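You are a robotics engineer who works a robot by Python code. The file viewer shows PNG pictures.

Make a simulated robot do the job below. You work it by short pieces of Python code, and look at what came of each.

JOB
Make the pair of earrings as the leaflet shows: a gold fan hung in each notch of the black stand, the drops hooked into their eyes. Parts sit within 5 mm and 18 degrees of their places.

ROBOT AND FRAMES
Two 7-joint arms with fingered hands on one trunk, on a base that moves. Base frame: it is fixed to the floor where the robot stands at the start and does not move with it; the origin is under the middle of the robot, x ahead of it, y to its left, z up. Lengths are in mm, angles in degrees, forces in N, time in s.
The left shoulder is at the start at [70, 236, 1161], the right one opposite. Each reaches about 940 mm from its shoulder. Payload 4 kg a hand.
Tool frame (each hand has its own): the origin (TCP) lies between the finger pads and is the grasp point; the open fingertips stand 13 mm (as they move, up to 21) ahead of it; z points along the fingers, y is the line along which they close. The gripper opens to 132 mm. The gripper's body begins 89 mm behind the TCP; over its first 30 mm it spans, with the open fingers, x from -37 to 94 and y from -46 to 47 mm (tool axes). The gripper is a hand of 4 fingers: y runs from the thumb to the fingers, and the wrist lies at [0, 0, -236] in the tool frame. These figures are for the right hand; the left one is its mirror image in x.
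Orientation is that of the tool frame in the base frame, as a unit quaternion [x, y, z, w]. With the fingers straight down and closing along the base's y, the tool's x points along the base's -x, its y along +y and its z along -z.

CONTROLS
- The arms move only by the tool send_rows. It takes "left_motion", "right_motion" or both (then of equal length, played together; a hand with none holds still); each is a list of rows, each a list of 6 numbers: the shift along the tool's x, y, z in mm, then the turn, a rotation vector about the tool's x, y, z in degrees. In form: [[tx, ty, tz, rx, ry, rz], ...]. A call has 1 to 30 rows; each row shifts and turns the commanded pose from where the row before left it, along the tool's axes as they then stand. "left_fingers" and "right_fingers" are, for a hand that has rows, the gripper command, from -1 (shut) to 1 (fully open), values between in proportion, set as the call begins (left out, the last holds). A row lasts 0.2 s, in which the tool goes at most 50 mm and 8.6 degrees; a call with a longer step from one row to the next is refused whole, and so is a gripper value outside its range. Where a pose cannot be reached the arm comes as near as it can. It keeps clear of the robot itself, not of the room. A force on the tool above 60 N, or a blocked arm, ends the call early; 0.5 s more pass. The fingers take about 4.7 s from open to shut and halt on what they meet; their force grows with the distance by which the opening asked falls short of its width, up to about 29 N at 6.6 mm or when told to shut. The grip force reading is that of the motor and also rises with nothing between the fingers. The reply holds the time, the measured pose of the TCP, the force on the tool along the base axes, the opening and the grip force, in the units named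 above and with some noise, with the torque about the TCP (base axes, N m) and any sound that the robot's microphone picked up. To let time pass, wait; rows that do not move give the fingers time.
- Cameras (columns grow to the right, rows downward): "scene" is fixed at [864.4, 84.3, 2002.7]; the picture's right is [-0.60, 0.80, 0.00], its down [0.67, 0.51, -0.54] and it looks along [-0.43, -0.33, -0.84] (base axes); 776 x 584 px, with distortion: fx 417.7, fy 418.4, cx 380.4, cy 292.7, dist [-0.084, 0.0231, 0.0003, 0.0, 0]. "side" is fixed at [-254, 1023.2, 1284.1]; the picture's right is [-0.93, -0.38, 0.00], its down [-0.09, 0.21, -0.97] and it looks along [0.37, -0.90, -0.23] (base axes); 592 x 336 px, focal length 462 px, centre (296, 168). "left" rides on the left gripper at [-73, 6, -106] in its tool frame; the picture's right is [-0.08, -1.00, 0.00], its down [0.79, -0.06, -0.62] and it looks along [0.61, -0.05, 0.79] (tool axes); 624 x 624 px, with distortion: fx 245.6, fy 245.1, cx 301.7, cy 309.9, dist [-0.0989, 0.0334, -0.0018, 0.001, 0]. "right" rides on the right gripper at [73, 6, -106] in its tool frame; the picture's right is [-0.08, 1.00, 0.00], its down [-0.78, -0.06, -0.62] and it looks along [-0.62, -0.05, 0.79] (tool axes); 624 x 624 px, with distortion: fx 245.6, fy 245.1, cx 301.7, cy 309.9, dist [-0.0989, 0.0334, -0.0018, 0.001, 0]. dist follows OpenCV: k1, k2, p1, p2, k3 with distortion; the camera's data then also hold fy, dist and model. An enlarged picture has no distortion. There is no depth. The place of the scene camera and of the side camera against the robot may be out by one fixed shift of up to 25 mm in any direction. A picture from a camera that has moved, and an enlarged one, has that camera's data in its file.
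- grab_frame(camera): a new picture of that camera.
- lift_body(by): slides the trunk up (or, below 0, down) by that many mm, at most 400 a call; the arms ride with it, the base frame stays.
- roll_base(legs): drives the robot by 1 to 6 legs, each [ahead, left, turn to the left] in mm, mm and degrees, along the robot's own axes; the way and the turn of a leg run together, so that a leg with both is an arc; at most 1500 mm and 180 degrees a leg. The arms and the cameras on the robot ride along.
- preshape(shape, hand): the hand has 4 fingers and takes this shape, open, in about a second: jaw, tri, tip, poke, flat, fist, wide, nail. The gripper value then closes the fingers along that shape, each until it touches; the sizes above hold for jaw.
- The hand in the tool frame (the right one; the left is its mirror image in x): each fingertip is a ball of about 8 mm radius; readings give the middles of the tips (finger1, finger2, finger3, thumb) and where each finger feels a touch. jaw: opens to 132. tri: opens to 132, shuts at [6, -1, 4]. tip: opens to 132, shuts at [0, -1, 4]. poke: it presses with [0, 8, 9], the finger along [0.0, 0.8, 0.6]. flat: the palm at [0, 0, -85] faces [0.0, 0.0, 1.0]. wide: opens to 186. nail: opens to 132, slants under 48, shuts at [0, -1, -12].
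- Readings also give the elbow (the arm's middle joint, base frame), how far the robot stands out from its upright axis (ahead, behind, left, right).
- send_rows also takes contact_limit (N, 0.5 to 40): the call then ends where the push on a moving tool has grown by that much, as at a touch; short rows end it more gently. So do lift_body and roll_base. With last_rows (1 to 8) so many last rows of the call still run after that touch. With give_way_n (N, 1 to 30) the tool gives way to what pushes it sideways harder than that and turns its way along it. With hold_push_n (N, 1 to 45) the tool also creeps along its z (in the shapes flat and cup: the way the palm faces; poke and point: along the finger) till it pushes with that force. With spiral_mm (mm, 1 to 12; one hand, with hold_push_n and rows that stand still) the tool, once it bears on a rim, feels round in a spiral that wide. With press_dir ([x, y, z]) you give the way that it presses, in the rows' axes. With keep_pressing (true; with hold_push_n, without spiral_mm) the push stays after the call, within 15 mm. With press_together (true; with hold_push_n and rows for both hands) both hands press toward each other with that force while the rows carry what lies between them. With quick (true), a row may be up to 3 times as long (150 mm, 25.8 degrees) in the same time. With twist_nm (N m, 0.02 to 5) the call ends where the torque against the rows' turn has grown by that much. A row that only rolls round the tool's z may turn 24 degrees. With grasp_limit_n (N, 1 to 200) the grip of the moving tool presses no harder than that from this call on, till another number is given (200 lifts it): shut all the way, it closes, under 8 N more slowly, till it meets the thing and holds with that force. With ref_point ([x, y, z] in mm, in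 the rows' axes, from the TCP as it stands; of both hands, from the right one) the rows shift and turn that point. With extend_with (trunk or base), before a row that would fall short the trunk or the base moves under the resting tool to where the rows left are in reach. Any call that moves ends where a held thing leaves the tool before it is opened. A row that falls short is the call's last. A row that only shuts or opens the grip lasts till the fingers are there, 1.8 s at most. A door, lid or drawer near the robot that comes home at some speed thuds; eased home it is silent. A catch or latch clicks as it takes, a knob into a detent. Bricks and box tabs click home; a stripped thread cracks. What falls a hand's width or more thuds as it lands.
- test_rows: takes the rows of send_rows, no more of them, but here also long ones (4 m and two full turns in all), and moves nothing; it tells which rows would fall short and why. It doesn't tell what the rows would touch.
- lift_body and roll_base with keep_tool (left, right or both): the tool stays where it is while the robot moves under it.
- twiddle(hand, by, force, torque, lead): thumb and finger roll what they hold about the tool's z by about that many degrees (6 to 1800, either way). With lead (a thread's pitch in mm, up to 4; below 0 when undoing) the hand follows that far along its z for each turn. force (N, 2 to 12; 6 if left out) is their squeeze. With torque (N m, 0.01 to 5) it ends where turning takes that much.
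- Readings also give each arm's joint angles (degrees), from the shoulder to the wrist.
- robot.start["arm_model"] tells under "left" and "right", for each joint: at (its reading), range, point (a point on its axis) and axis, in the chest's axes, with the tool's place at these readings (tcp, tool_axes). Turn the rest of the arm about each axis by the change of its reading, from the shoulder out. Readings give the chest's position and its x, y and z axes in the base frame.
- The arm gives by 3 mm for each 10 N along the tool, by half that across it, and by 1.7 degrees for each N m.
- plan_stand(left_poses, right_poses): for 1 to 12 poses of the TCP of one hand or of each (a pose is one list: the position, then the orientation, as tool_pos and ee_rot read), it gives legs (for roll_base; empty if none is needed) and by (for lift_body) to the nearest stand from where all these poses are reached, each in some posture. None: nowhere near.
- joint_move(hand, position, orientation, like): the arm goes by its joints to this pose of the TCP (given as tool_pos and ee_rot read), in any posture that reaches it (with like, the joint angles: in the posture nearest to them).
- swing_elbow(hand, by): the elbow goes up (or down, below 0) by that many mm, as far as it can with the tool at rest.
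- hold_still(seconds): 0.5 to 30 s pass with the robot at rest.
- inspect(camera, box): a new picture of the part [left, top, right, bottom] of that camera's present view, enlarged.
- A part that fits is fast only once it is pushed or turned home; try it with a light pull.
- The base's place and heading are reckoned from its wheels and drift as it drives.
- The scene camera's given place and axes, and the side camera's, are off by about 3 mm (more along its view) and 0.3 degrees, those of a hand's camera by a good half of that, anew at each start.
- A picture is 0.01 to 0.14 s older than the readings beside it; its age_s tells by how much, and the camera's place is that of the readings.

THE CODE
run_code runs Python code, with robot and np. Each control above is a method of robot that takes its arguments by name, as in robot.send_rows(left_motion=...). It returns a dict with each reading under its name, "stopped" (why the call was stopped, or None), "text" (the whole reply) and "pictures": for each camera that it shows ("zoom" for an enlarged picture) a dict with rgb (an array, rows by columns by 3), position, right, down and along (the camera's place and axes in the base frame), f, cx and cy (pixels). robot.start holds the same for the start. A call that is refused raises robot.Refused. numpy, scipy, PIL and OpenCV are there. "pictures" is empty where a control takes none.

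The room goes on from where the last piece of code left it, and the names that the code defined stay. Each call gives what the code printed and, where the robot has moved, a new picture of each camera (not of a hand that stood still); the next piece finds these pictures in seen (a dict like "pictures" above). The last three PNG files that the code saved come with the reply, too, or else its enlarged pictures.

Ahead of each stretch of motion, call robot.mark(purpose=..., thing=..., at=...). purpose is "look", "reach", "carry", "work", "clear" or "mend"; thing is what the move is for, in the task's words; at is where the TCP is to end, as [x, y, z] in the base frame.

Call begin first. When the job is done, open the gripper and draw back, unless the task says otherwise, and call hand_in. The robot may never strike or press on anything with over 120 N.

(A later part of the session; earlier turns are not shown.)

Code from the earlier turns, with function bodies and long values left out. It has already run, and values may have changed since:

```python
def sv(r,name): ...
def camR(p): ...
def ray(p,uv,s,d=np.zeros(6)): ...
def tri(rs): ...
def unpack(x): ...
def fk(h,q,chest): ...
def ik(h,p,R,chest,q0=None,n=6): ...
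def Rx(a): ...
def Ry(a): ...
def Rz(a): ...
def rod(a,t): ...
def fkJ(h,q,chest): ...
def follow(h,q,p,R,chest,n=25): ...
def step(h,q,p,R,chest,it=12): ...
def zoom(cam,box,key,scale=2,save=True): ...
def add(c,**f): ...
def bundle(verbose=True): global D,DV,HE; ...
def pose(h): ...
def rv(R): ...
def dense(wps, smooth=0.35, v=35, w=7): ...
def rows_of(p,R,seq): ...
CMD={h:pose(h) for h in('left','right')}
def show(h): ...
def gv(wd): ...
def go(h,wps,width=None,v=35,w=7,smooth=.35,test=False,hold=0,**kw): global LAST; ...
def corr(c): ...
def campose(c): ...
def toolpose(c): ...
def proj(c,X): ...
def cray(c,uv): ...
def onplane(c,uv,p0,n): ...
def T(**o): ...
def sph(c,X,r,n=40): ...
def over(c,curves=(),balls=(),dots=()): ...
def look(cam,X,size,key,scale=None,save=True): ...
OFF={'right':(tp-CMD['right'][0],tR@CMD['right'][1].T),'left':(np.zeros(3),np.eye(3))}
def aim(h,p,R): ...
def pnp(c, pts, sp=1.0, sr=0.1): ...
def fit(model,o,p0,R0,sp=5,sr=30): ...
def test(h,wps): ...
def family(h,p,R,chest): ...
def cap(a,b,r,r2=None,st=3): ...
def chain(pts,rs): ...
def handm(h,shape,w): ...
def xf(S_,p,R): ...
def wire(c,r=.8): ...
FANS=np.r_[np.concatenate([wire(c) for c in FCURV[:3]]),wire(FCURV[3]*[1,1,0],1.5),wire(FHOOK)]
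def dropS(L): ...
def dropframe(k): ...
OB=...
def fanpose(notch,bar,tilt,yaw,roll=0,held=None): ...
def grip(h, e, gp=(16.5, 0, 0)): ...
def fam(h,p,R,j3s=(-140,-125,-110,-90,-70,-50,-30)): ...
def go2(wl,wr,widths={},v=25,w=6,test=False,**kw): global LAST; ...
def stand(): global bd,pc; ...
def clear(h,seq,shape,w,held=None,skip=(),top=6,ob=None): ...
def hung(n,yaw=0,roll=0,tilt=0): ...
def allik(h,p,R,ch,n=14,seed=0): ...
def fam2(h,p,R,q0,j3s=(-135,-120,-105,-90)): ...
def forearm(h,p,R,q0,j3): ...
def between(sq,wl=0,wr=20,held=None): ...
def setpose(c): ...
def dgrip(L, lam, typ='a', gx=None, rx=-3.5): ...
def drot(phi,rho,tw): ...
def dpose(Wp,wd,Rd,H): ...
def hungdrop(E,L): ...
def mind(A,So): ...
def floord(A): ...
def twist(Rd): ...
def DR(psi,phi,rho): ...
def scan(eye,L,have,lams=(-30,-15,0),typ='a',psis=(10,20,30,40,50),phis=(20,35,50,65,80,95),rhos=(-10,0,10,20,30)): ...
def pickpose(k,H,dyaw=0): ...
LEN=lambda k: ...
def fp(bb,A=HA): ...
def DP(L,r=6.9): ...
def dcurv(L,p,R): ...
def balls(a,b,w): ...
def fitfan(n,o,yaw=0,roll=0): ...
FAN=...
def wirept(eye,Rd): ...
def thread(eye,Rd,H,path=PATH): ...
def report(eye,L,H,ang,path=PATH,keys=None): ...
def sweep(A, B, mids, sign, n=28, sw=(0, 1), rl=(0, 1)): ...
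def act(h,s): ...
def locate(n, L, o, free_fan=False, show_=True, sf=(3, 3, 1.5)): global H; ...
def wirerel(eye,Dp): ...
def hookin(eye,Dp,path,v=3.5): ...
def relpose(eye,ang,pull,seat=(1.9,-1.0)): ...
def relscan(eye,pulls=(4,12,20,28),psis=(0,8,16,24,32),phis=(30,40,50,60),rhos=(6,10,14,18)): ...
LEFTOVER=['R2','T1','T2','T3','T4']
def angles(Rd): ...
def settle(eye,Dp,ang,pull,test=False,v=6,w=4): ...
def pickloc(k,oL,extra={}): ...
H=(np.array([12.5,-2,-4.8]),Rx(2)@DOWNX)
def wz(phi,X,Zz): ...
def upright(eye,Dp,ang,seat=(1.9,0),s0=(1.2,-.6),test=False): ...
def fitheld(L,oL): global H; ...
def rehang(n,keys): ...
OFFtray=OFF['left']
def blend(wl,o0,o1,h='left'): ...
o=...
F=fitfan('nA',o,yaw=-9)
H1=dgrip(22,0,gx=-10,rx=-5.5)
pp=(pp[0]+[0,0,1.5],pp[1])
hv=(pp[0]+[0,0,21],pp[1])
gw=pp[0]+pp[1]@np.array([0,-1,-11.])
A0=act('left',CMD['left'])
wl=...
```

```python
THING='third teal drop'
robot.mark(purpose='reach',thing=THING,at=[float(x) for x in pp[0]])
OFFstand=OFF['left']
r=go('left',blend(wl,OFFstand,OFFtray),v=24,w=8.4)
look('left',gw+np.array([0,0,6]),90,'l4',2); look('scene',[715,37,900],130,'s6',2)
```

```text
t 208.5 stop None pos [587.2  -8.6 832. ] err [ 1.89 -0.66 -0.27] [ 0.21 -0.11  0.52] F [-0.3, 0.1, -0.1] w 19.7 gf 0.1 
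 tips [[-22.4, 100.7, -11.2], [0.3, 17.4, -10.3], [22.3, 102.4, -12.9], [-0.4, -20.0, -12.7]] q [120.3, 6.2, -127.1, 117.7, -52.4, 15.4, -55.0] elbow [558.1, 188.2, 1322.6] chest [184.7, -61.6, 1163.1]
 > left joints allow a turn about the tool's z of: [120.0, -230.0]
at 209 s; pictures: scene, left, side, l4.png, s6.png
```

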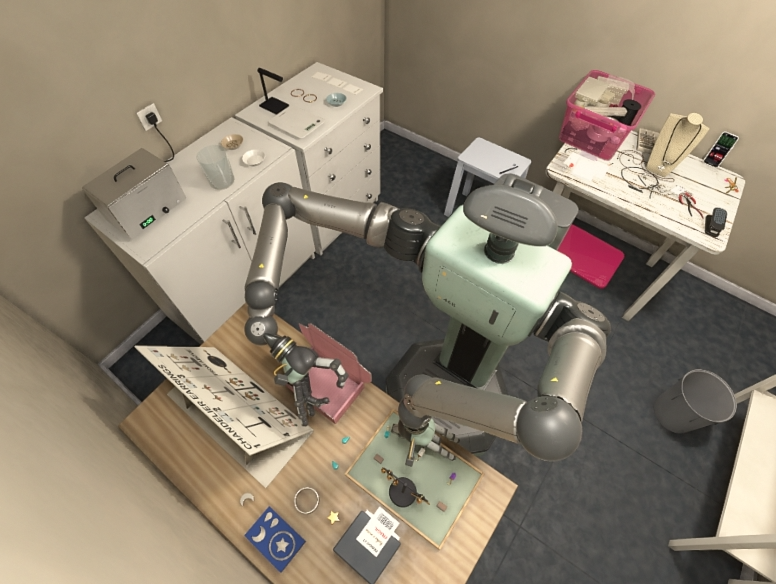

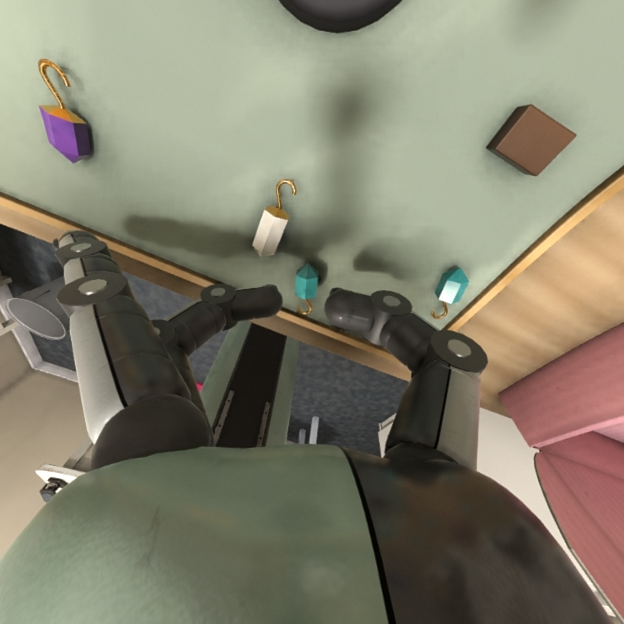

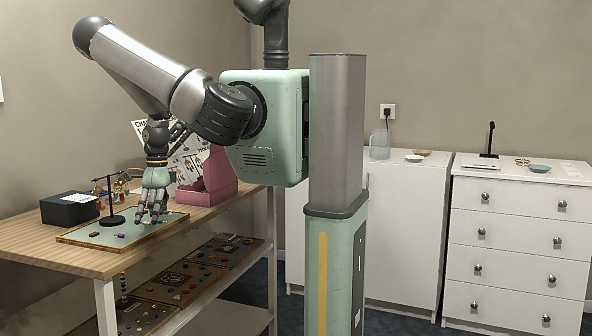

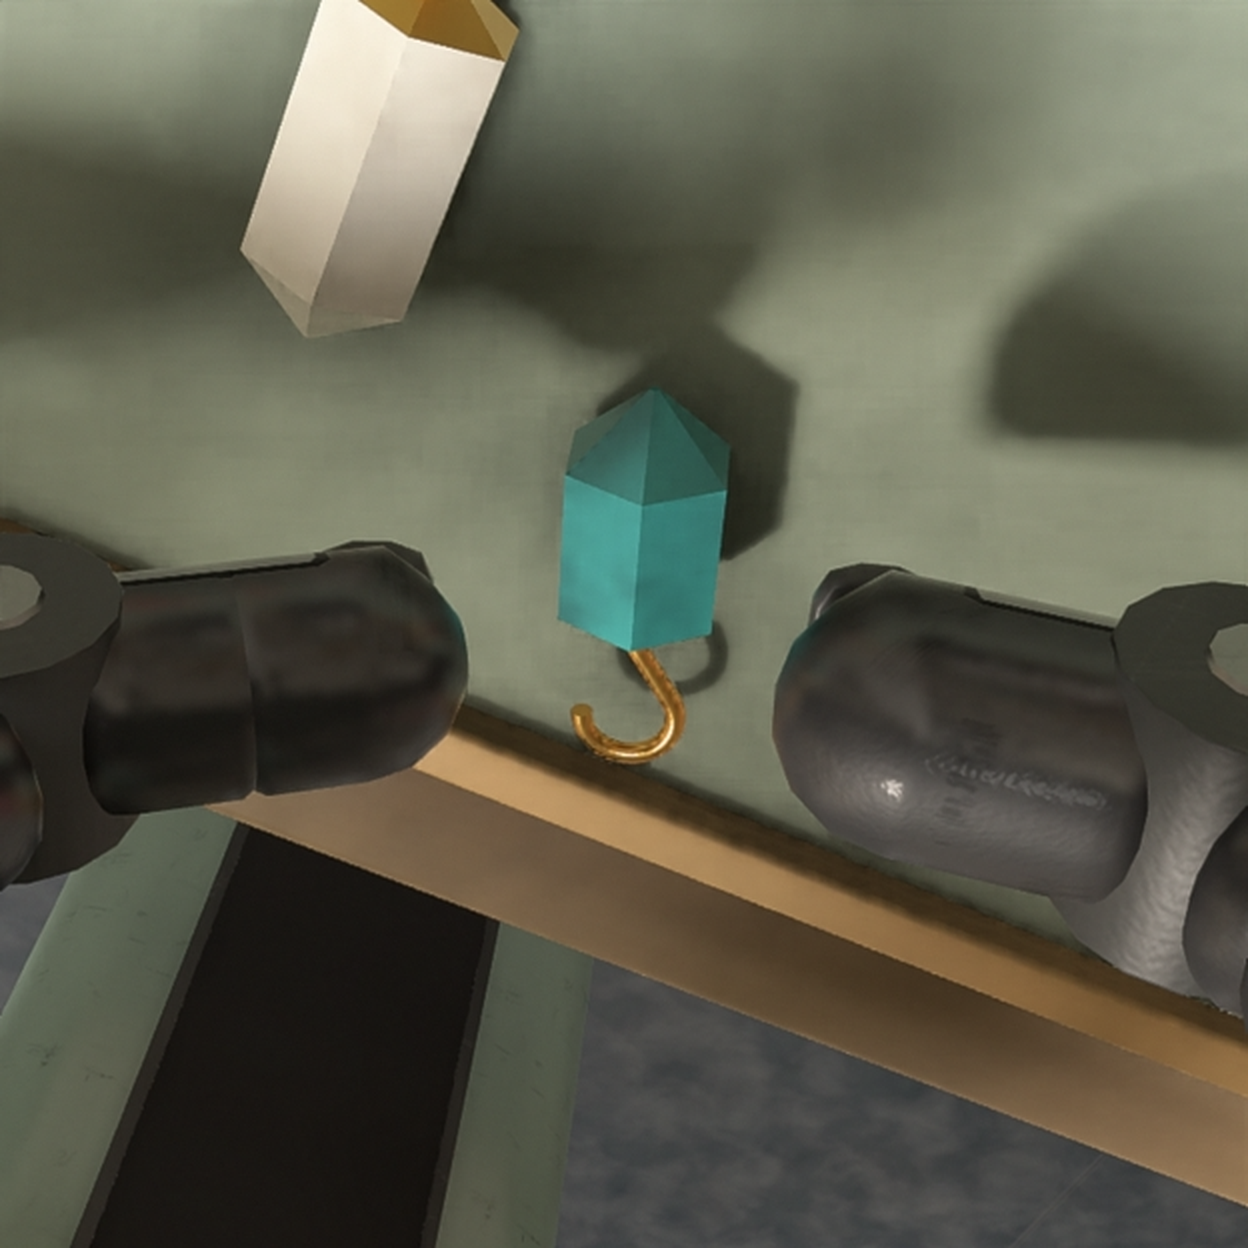

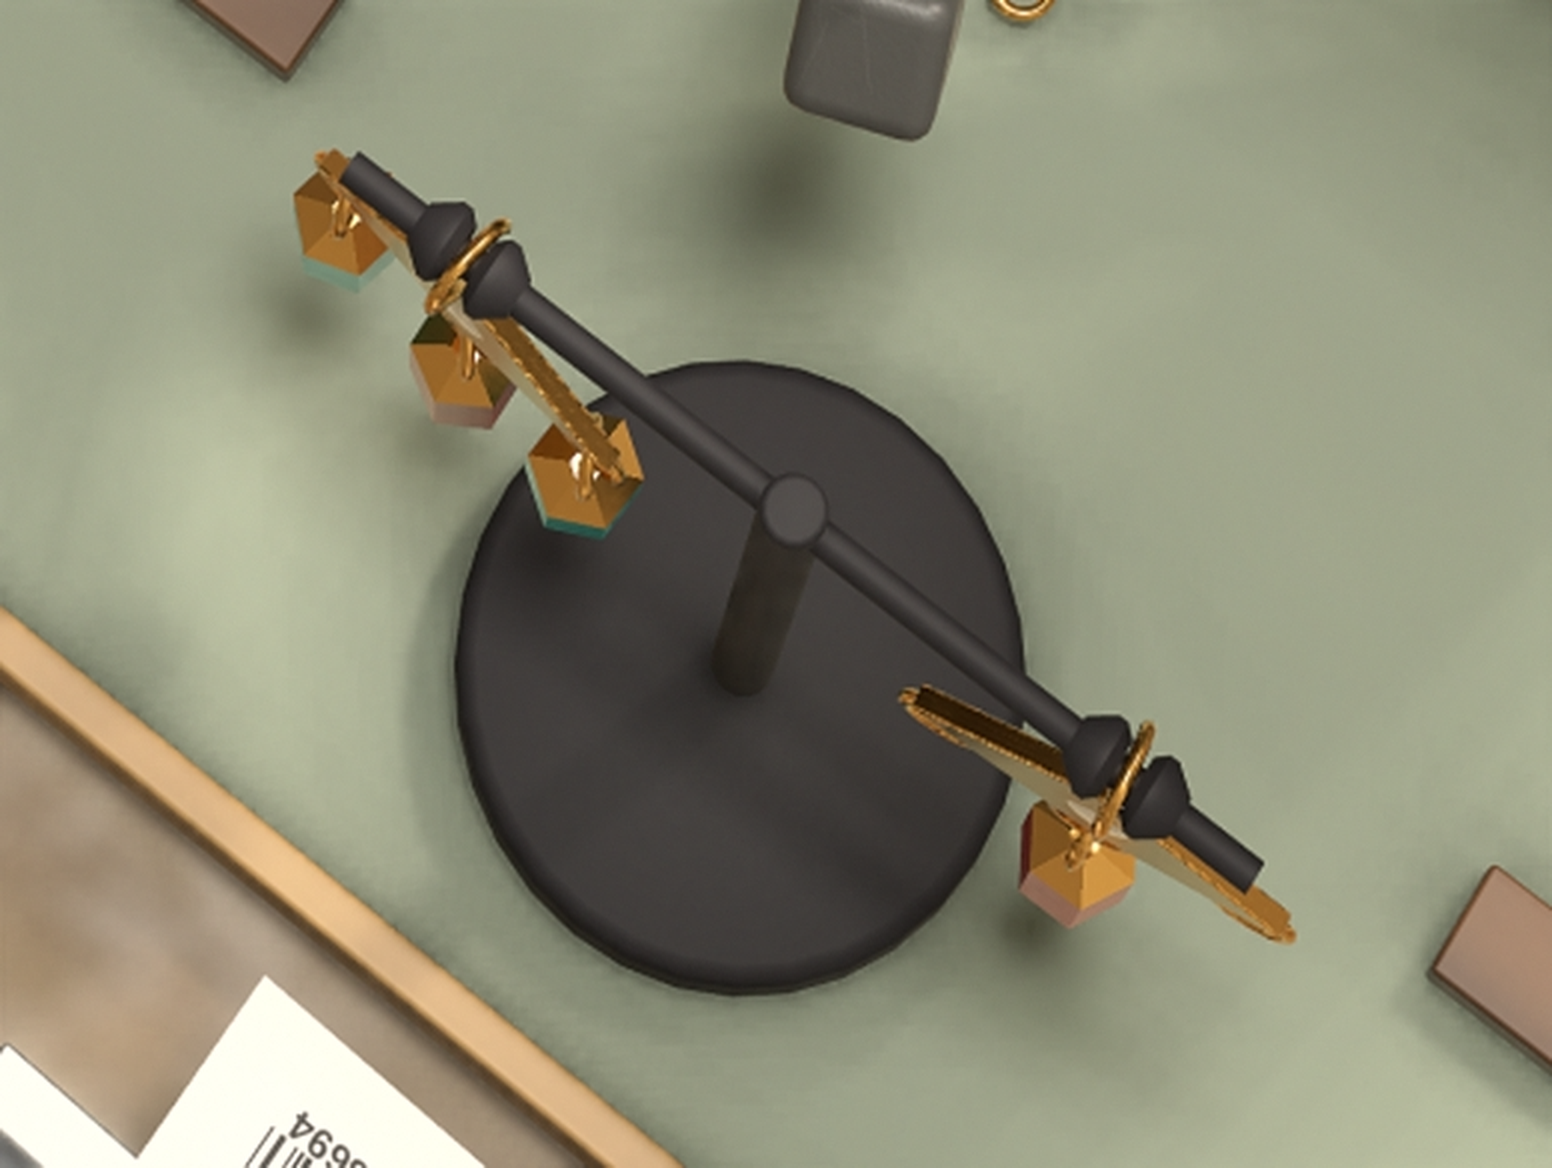

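```python
FAN['A']=hung('nA',-8.7,0,0); OB['hungA']=xf(FANS,*FAN['A']); rehang('A','m+-')
pickloc('T2',dict(tip=(655,388),end=(581,713),bt=(642,506),brt=(565,476),blt=(727,489),at=(631,650),art=(558,622),alt=(711,634),brb=(574,432),blb=(730,447)))
assert np.abs(OFF['left'][0]-OFFtray[0]).max()<4
r=go('left',[aim('left',pp[0]+[0,0,12],pp[1]),aim('left',*pp)],v=6)
look('left',gw+np.array([0,0,0]),70,'l4',2)
```

```text
pnp [-1.2  -0.44  1.45 -0.08  0.03 -0.3 ] res mm 0.36422009473457206
tool [586.27  -8.78 833.28] off [ 0.96 -0.84  1.01] [ 0.07 -0.07  0.11]
fit res mm [-0.   0.1  0.   0.2  0.   0.1  0.  -0.  -0.   0.1  0.   0.1  0.  -0.3 -0.  -0.1  0.  -0.1 -0.1 -0.1]
[ 0.12 -0.12  0.04] [-0.43  0.24  0.93]
t 209.9 stop None pos [585.2  -8.8 812.3] err [ 2.6  -0.97 -0.11] [-0.18 -0.14  0.24] F [0.2, 0.1, 0.5] w 19.7 gf 0.0 
 tips [[-22.4, 100.7, -11.2], [0.3, 17.4, -10.3], [22.3, 102.4, -12.9], [-0.4, -20.0, -12.7]] q [117.8, 5.6, -128.3, 116.8, -51.7, 13.5, -55.4] elbow [566.1, 184.1, 1305.3] chest [184.7, -61.7, 1163.1]
 > left joints allow a turn about the tool's z of: [120.0, -230.0]
at 210 s; pictures: scene, left, side, l4.png
```

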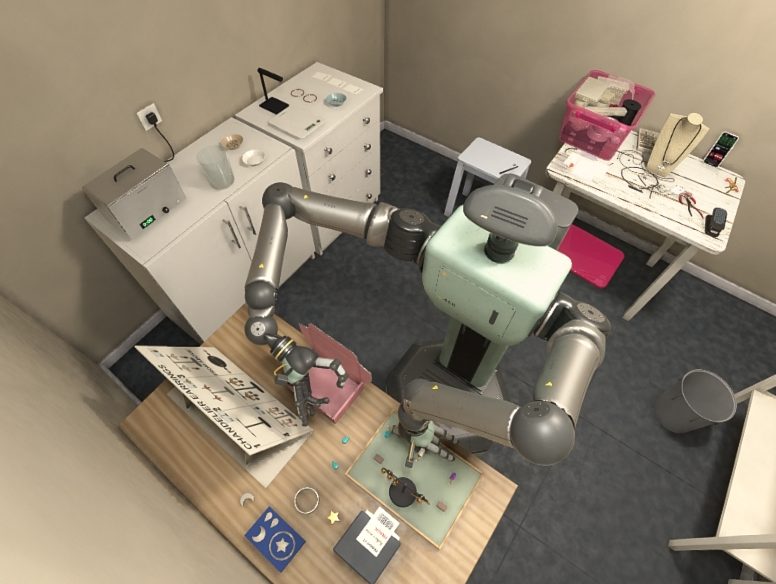

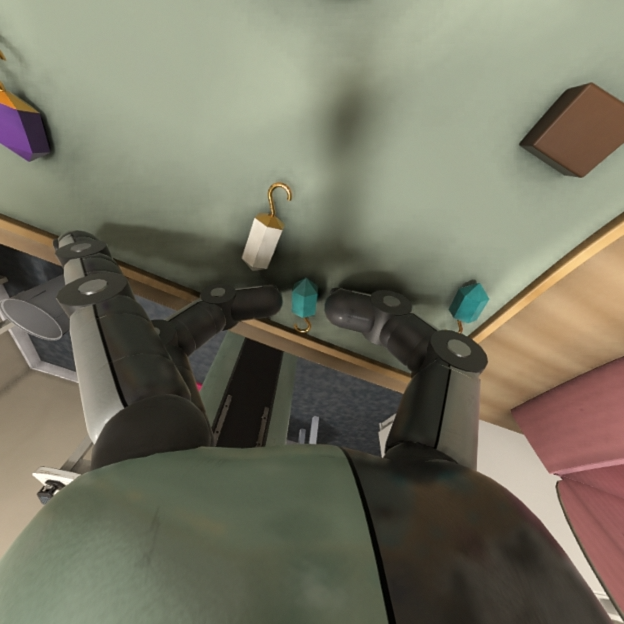

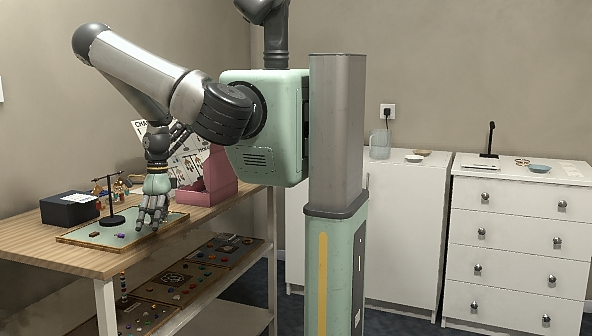

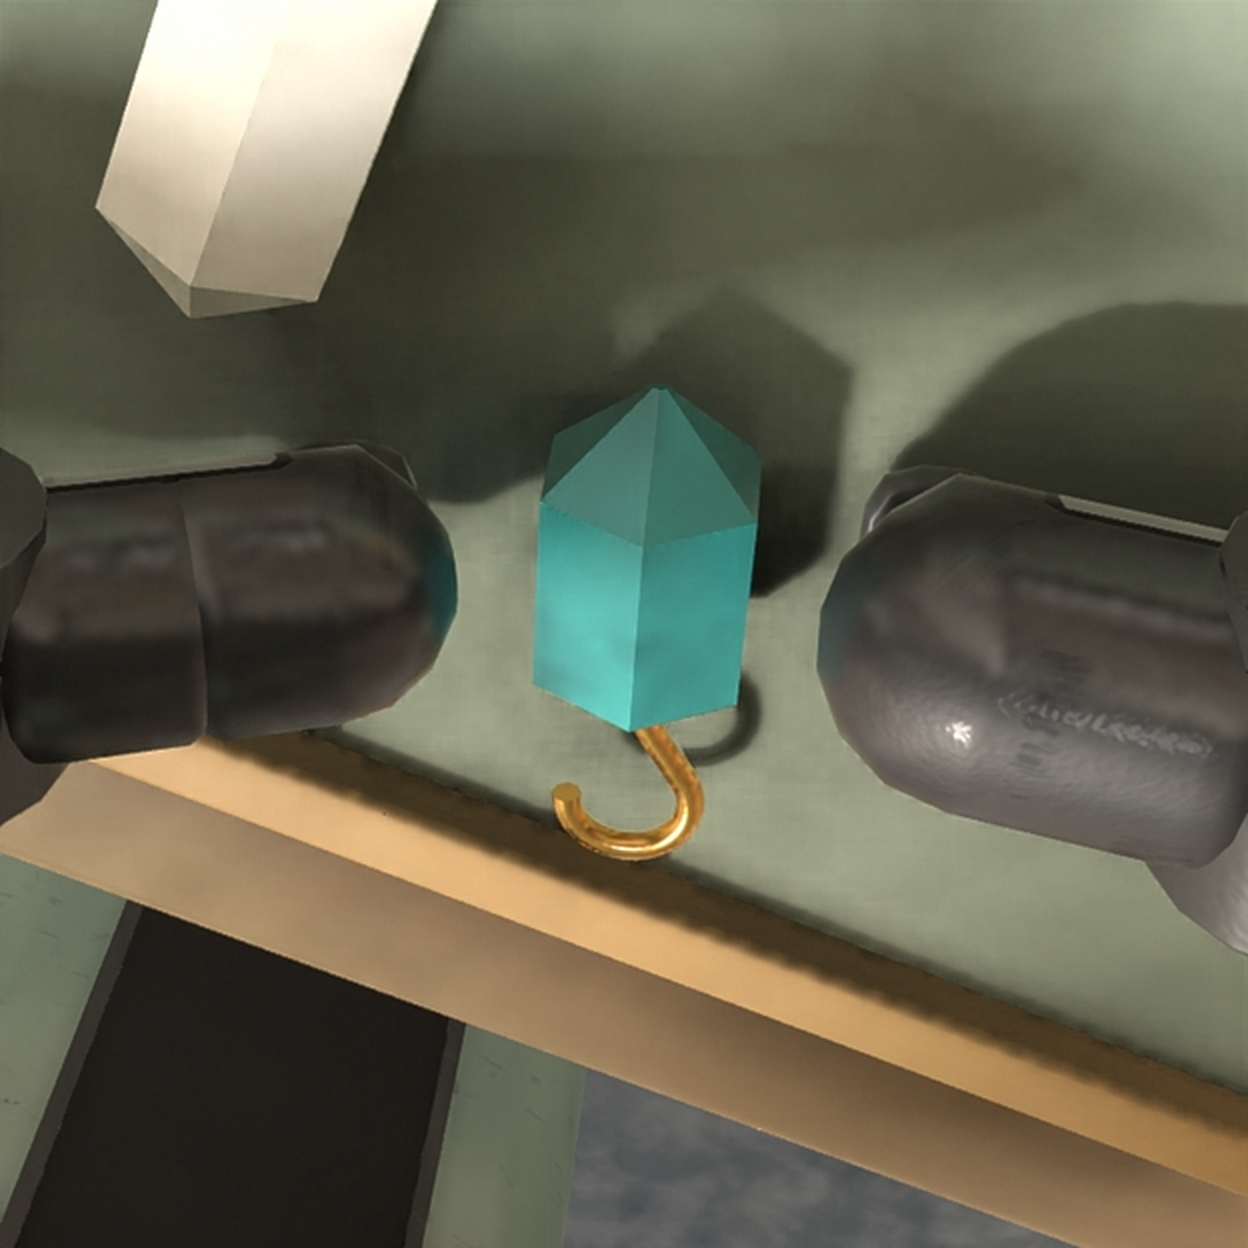

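```python
c0=CMD['left']
r=go('left',[c0],width=0,hold=4,grasp_limit_n=3)
robot.mark(purpose='carry',thing=THING,at=[700.,45.,908.])
c0=CMD['left']
r=go('left',[(c0[0]+[0,0,10],c0[1])],v=6)
look('left',gw+np.array([0,0,10]),70,'l4',2)
```

```text
t 212.0 stop None pos [585.3  -8.8 812.5] err [ 2.7  -0.97  0.09] [-0.18 -0.14  0.24] F [-0.3, -0.7, -0.2] w 6.3 gf 2.8 
 tips [[-23.8, 91.0, -3.2], [0.2, 10.3, -10.6], [22.7, 91.5, -3.9], [-0.6, -14.1, -13.0]] q [117.8, 5.6, -128.2, 116.8, -51.7, 13.5, -55.4] elbow [566.1, 184.1, 1305.3] chest [184.7, -61.6, 1163.1]
 > left_mean force: [-0.1, 0.12, 0.4]
 > left_touch: [-, [0.4, 3.9, -6.1], -, [0.1, -6.8, -7.7]]
 > right_mean force: [0.05, 0.15, 0.05]
 > left joints allow a turn about the tool's z of: [120.0, -230.0]
t 212.9 stop None pos [585.2 -10.1 823.6] err [ 2.6  -2.27  1.19] [-0.18 -0.14  0.24] F [0.2, -0.6, 0.1] w 6.5 gf 3.1 
 tips [[-23.2, 92.1, -4.0], [0.2, 10.3, -10.6], [22.7, 91.5, -3.9], [-0.6, -14.1, -13.0]] q [119.0, 6.1, -127.5, 117.4, -52.2, 14.6, -55.3] elbow [564.0, 189.7, 1313.2] chest [184.7, -61.6, 1163.1]
 > left_touch: [-, [-0.4, 3.6, -5.9], -, [-0.4, -7.3, -6.8]]
 > left joints allow a turn about the tool's z of: [120.0, -230.0]
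at 213 s; pictures: scene, left, side, l4.png
```

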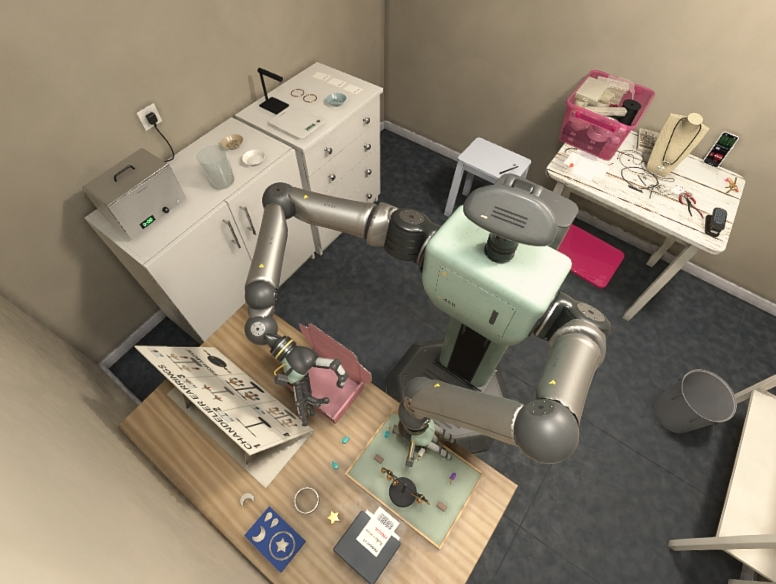

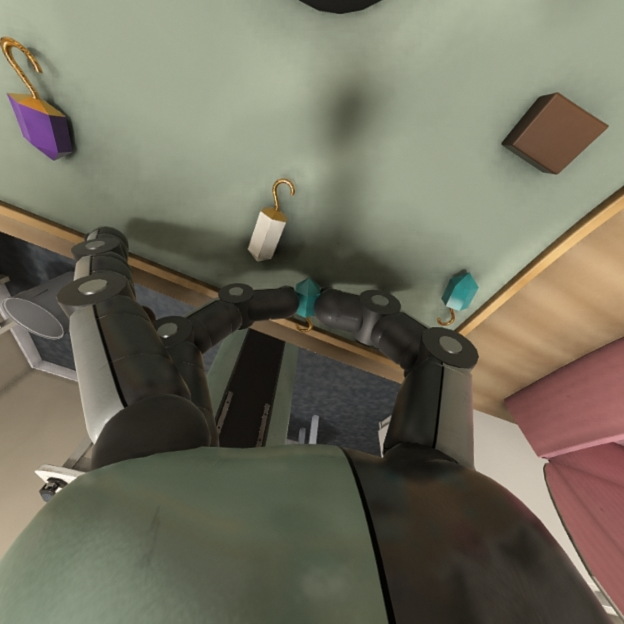

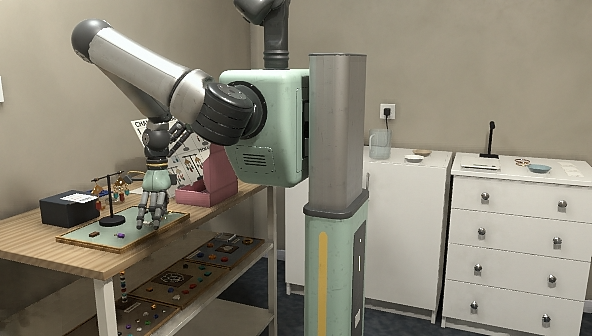

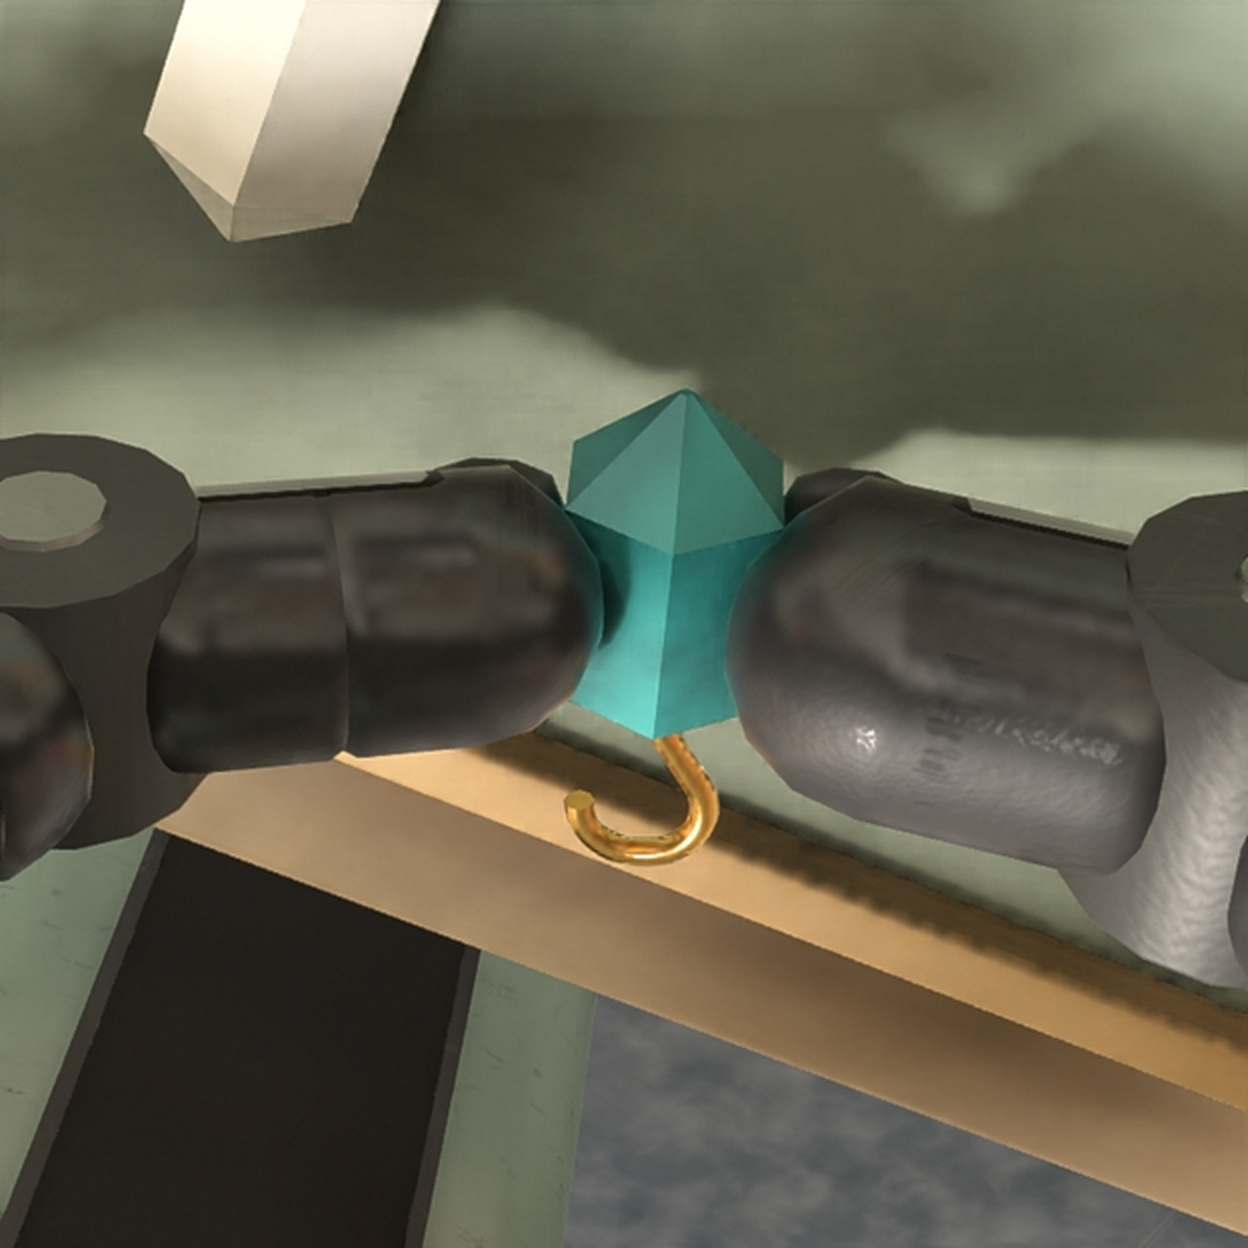

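```python
OB.pop('T2'); LEFTOVER.remove('T2')
fitheld(22,dict(tip=(686,390),end=(578,802),bt=(673,555),brt=(566,511),blt=(783,526),at=(654,739),brb=(574,442),blb=(784,460)))
eye='B-'; ANG=(33,88,1); Rd=DR(*ANG)
report(eye,22,H,ANG)
pre=dpose(wirept(eye,Rd),(26,-8.5),Rd,H); ap=dpose(wirept(eye,Rd),(10,-8),Rd,H)
A0=act('left',CMD['left']); print(A0[0],pre[0],ap[0]); OFFtray2=OFF['left']
wl=sweep(A0,pre,[(0.18,A0[0]+[3,1,42]),(0.5,np.array([615.,10,905.])),(0.82,pre[0]+[-26,-6,3])],-1,rl=(0.05,0.9),sw=(0.15,0.92))+[ap]
clear('left',wl,'nail',8)
_=go('left',[aim('left',*w) for w in wl],v=24,w=8.4,test=True)
relscan('B-',pulls=(16,24),psis=(0,7,14,22),phis=(58,64,70,76),rhos=(-4,0,4))
```

```text
fit res mm [ 0.   0.1  0.1  0.1  0.   0.  -0.  -0.1  0.1  0.1 -0.  -0.1 -0.  -0.1 -0.1 -0.1]
[10.53 -1.87 -5.22] [ 2.61 -1.04 -0.09]
(33, 88, 1) twist [34. 88.] own 1.3 [('thumb-hungBm', 5.2), ('fing-hungB', 7.2), ('web-hungBm', 11.2), ('splay-bar', 11.2)]
[583.56  -8.67 823.42] [681.39  32.78 901.58] [694.79  41.46 902.64]
swing 97 roll -194
29 [('thumb-post', 16.6, 28), ('fing-post', 17.4, 28), ('splay-bar', 18.8, 28), ('fing-W', 19.0, 0), ('splay-hungB', 19.5, 28), ('thumb-hungBm', 19.8, 28)]
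29 every row is in reach
left fingertips at the last pose, as now bent (base frame): [[670.0, 33.0, 993.0], [689.0, 51.0, 911.0], [708.0, 58.0, 994.0], [689.0, 52.0, 887.0]]
pull 16 psi 0 [(-6, 4, -2), (-3, 4, -3), (1, 4, -3), (5, 4, -3)]
pull 16 psi 7 [(-5, 4, 5), (-1, 4, 4), (3, 4, 4), (7, 4, 4)]
pull 16 psi 14 [(-4, 4, 12), (0, 4, 11), (4, 4, 11), (9, 4, 11)]
pull 16 psi 22 [(-3, 4, 20), (2, 4, 19), (7, 4, 19), (9, 4, 19)]
pull 24 psi 0 [(-4, 4, -2), (1, 4, -3), (5, 4, -3), (9, 4, -3)]
pull 24 psi 7 [(-2, 4, 5), (3, 4, 4), (7, 4, 4), (9, 4, 4)]
pull 24 psi 14 [(0, 4, 12), (5, 4, 11), (9, 4, 11), (9, 4, 11)]
pull 24 psi 22 [(2, 4, 20), (7, 4, 19), (9, 4, 19), (9, 4, 19)]
at 213 s; pictures: scene, side
```

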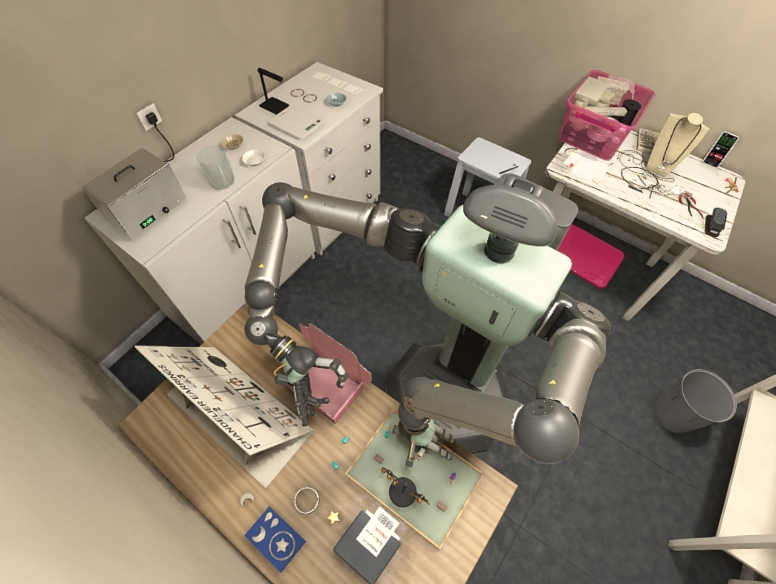

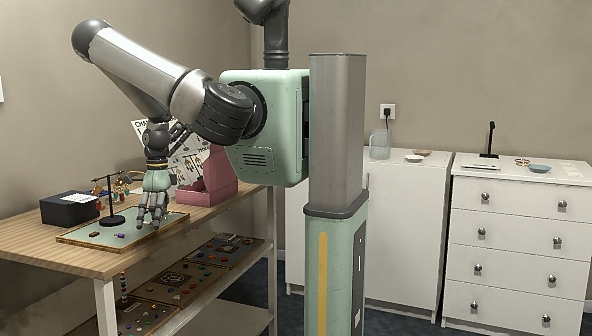

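```python
robot.mark(purpose='carry',thing=THING,at=[float(x) for x in ap[0]])
r=go('left',blend(wl,OFFtray2,(np.array([0.8,0,1.6]),np.eye(3))),v=24,w=8.3)
Wp=wirept(eye,Rd)
look('left',Wp+[-3,8,5],110,'l4',2); look('right',Wp+[-8,0,8],80,'r12',2); look('scene',[712,50,905],110,'s6',2)
```

```text
t 220.1 stop None pos [696.7  41.2 898.8] err [ 2.71 -0.26 -2.24] [0.21 0.11 0.25] F [0.4, 0.2, 0.3] w 6.5 gf 3.2 
 tips [[-23.6, 90.8, -4.5], [0.2, 10.3, -10.6], [22.7, 91.5, -3.9], [-0.6, -14.1, -13.0]] q [68.2, 65.3, -120.0, 117.3, 38.4, 12.1, 58.4] elbow [400.8, 478.8, 1085.6] chest [183.1, -60.1, 1162.3]
 > left_touch: [-, [0.2, 3.6, -5.7], -, [0.5, -6.6, -7.0]]
 > left joints allow a turn about the tool's z of: [230.0, -110.0]
at 220 s; pictures: scene, left, side, l4.png, r12.png, s6.png
```

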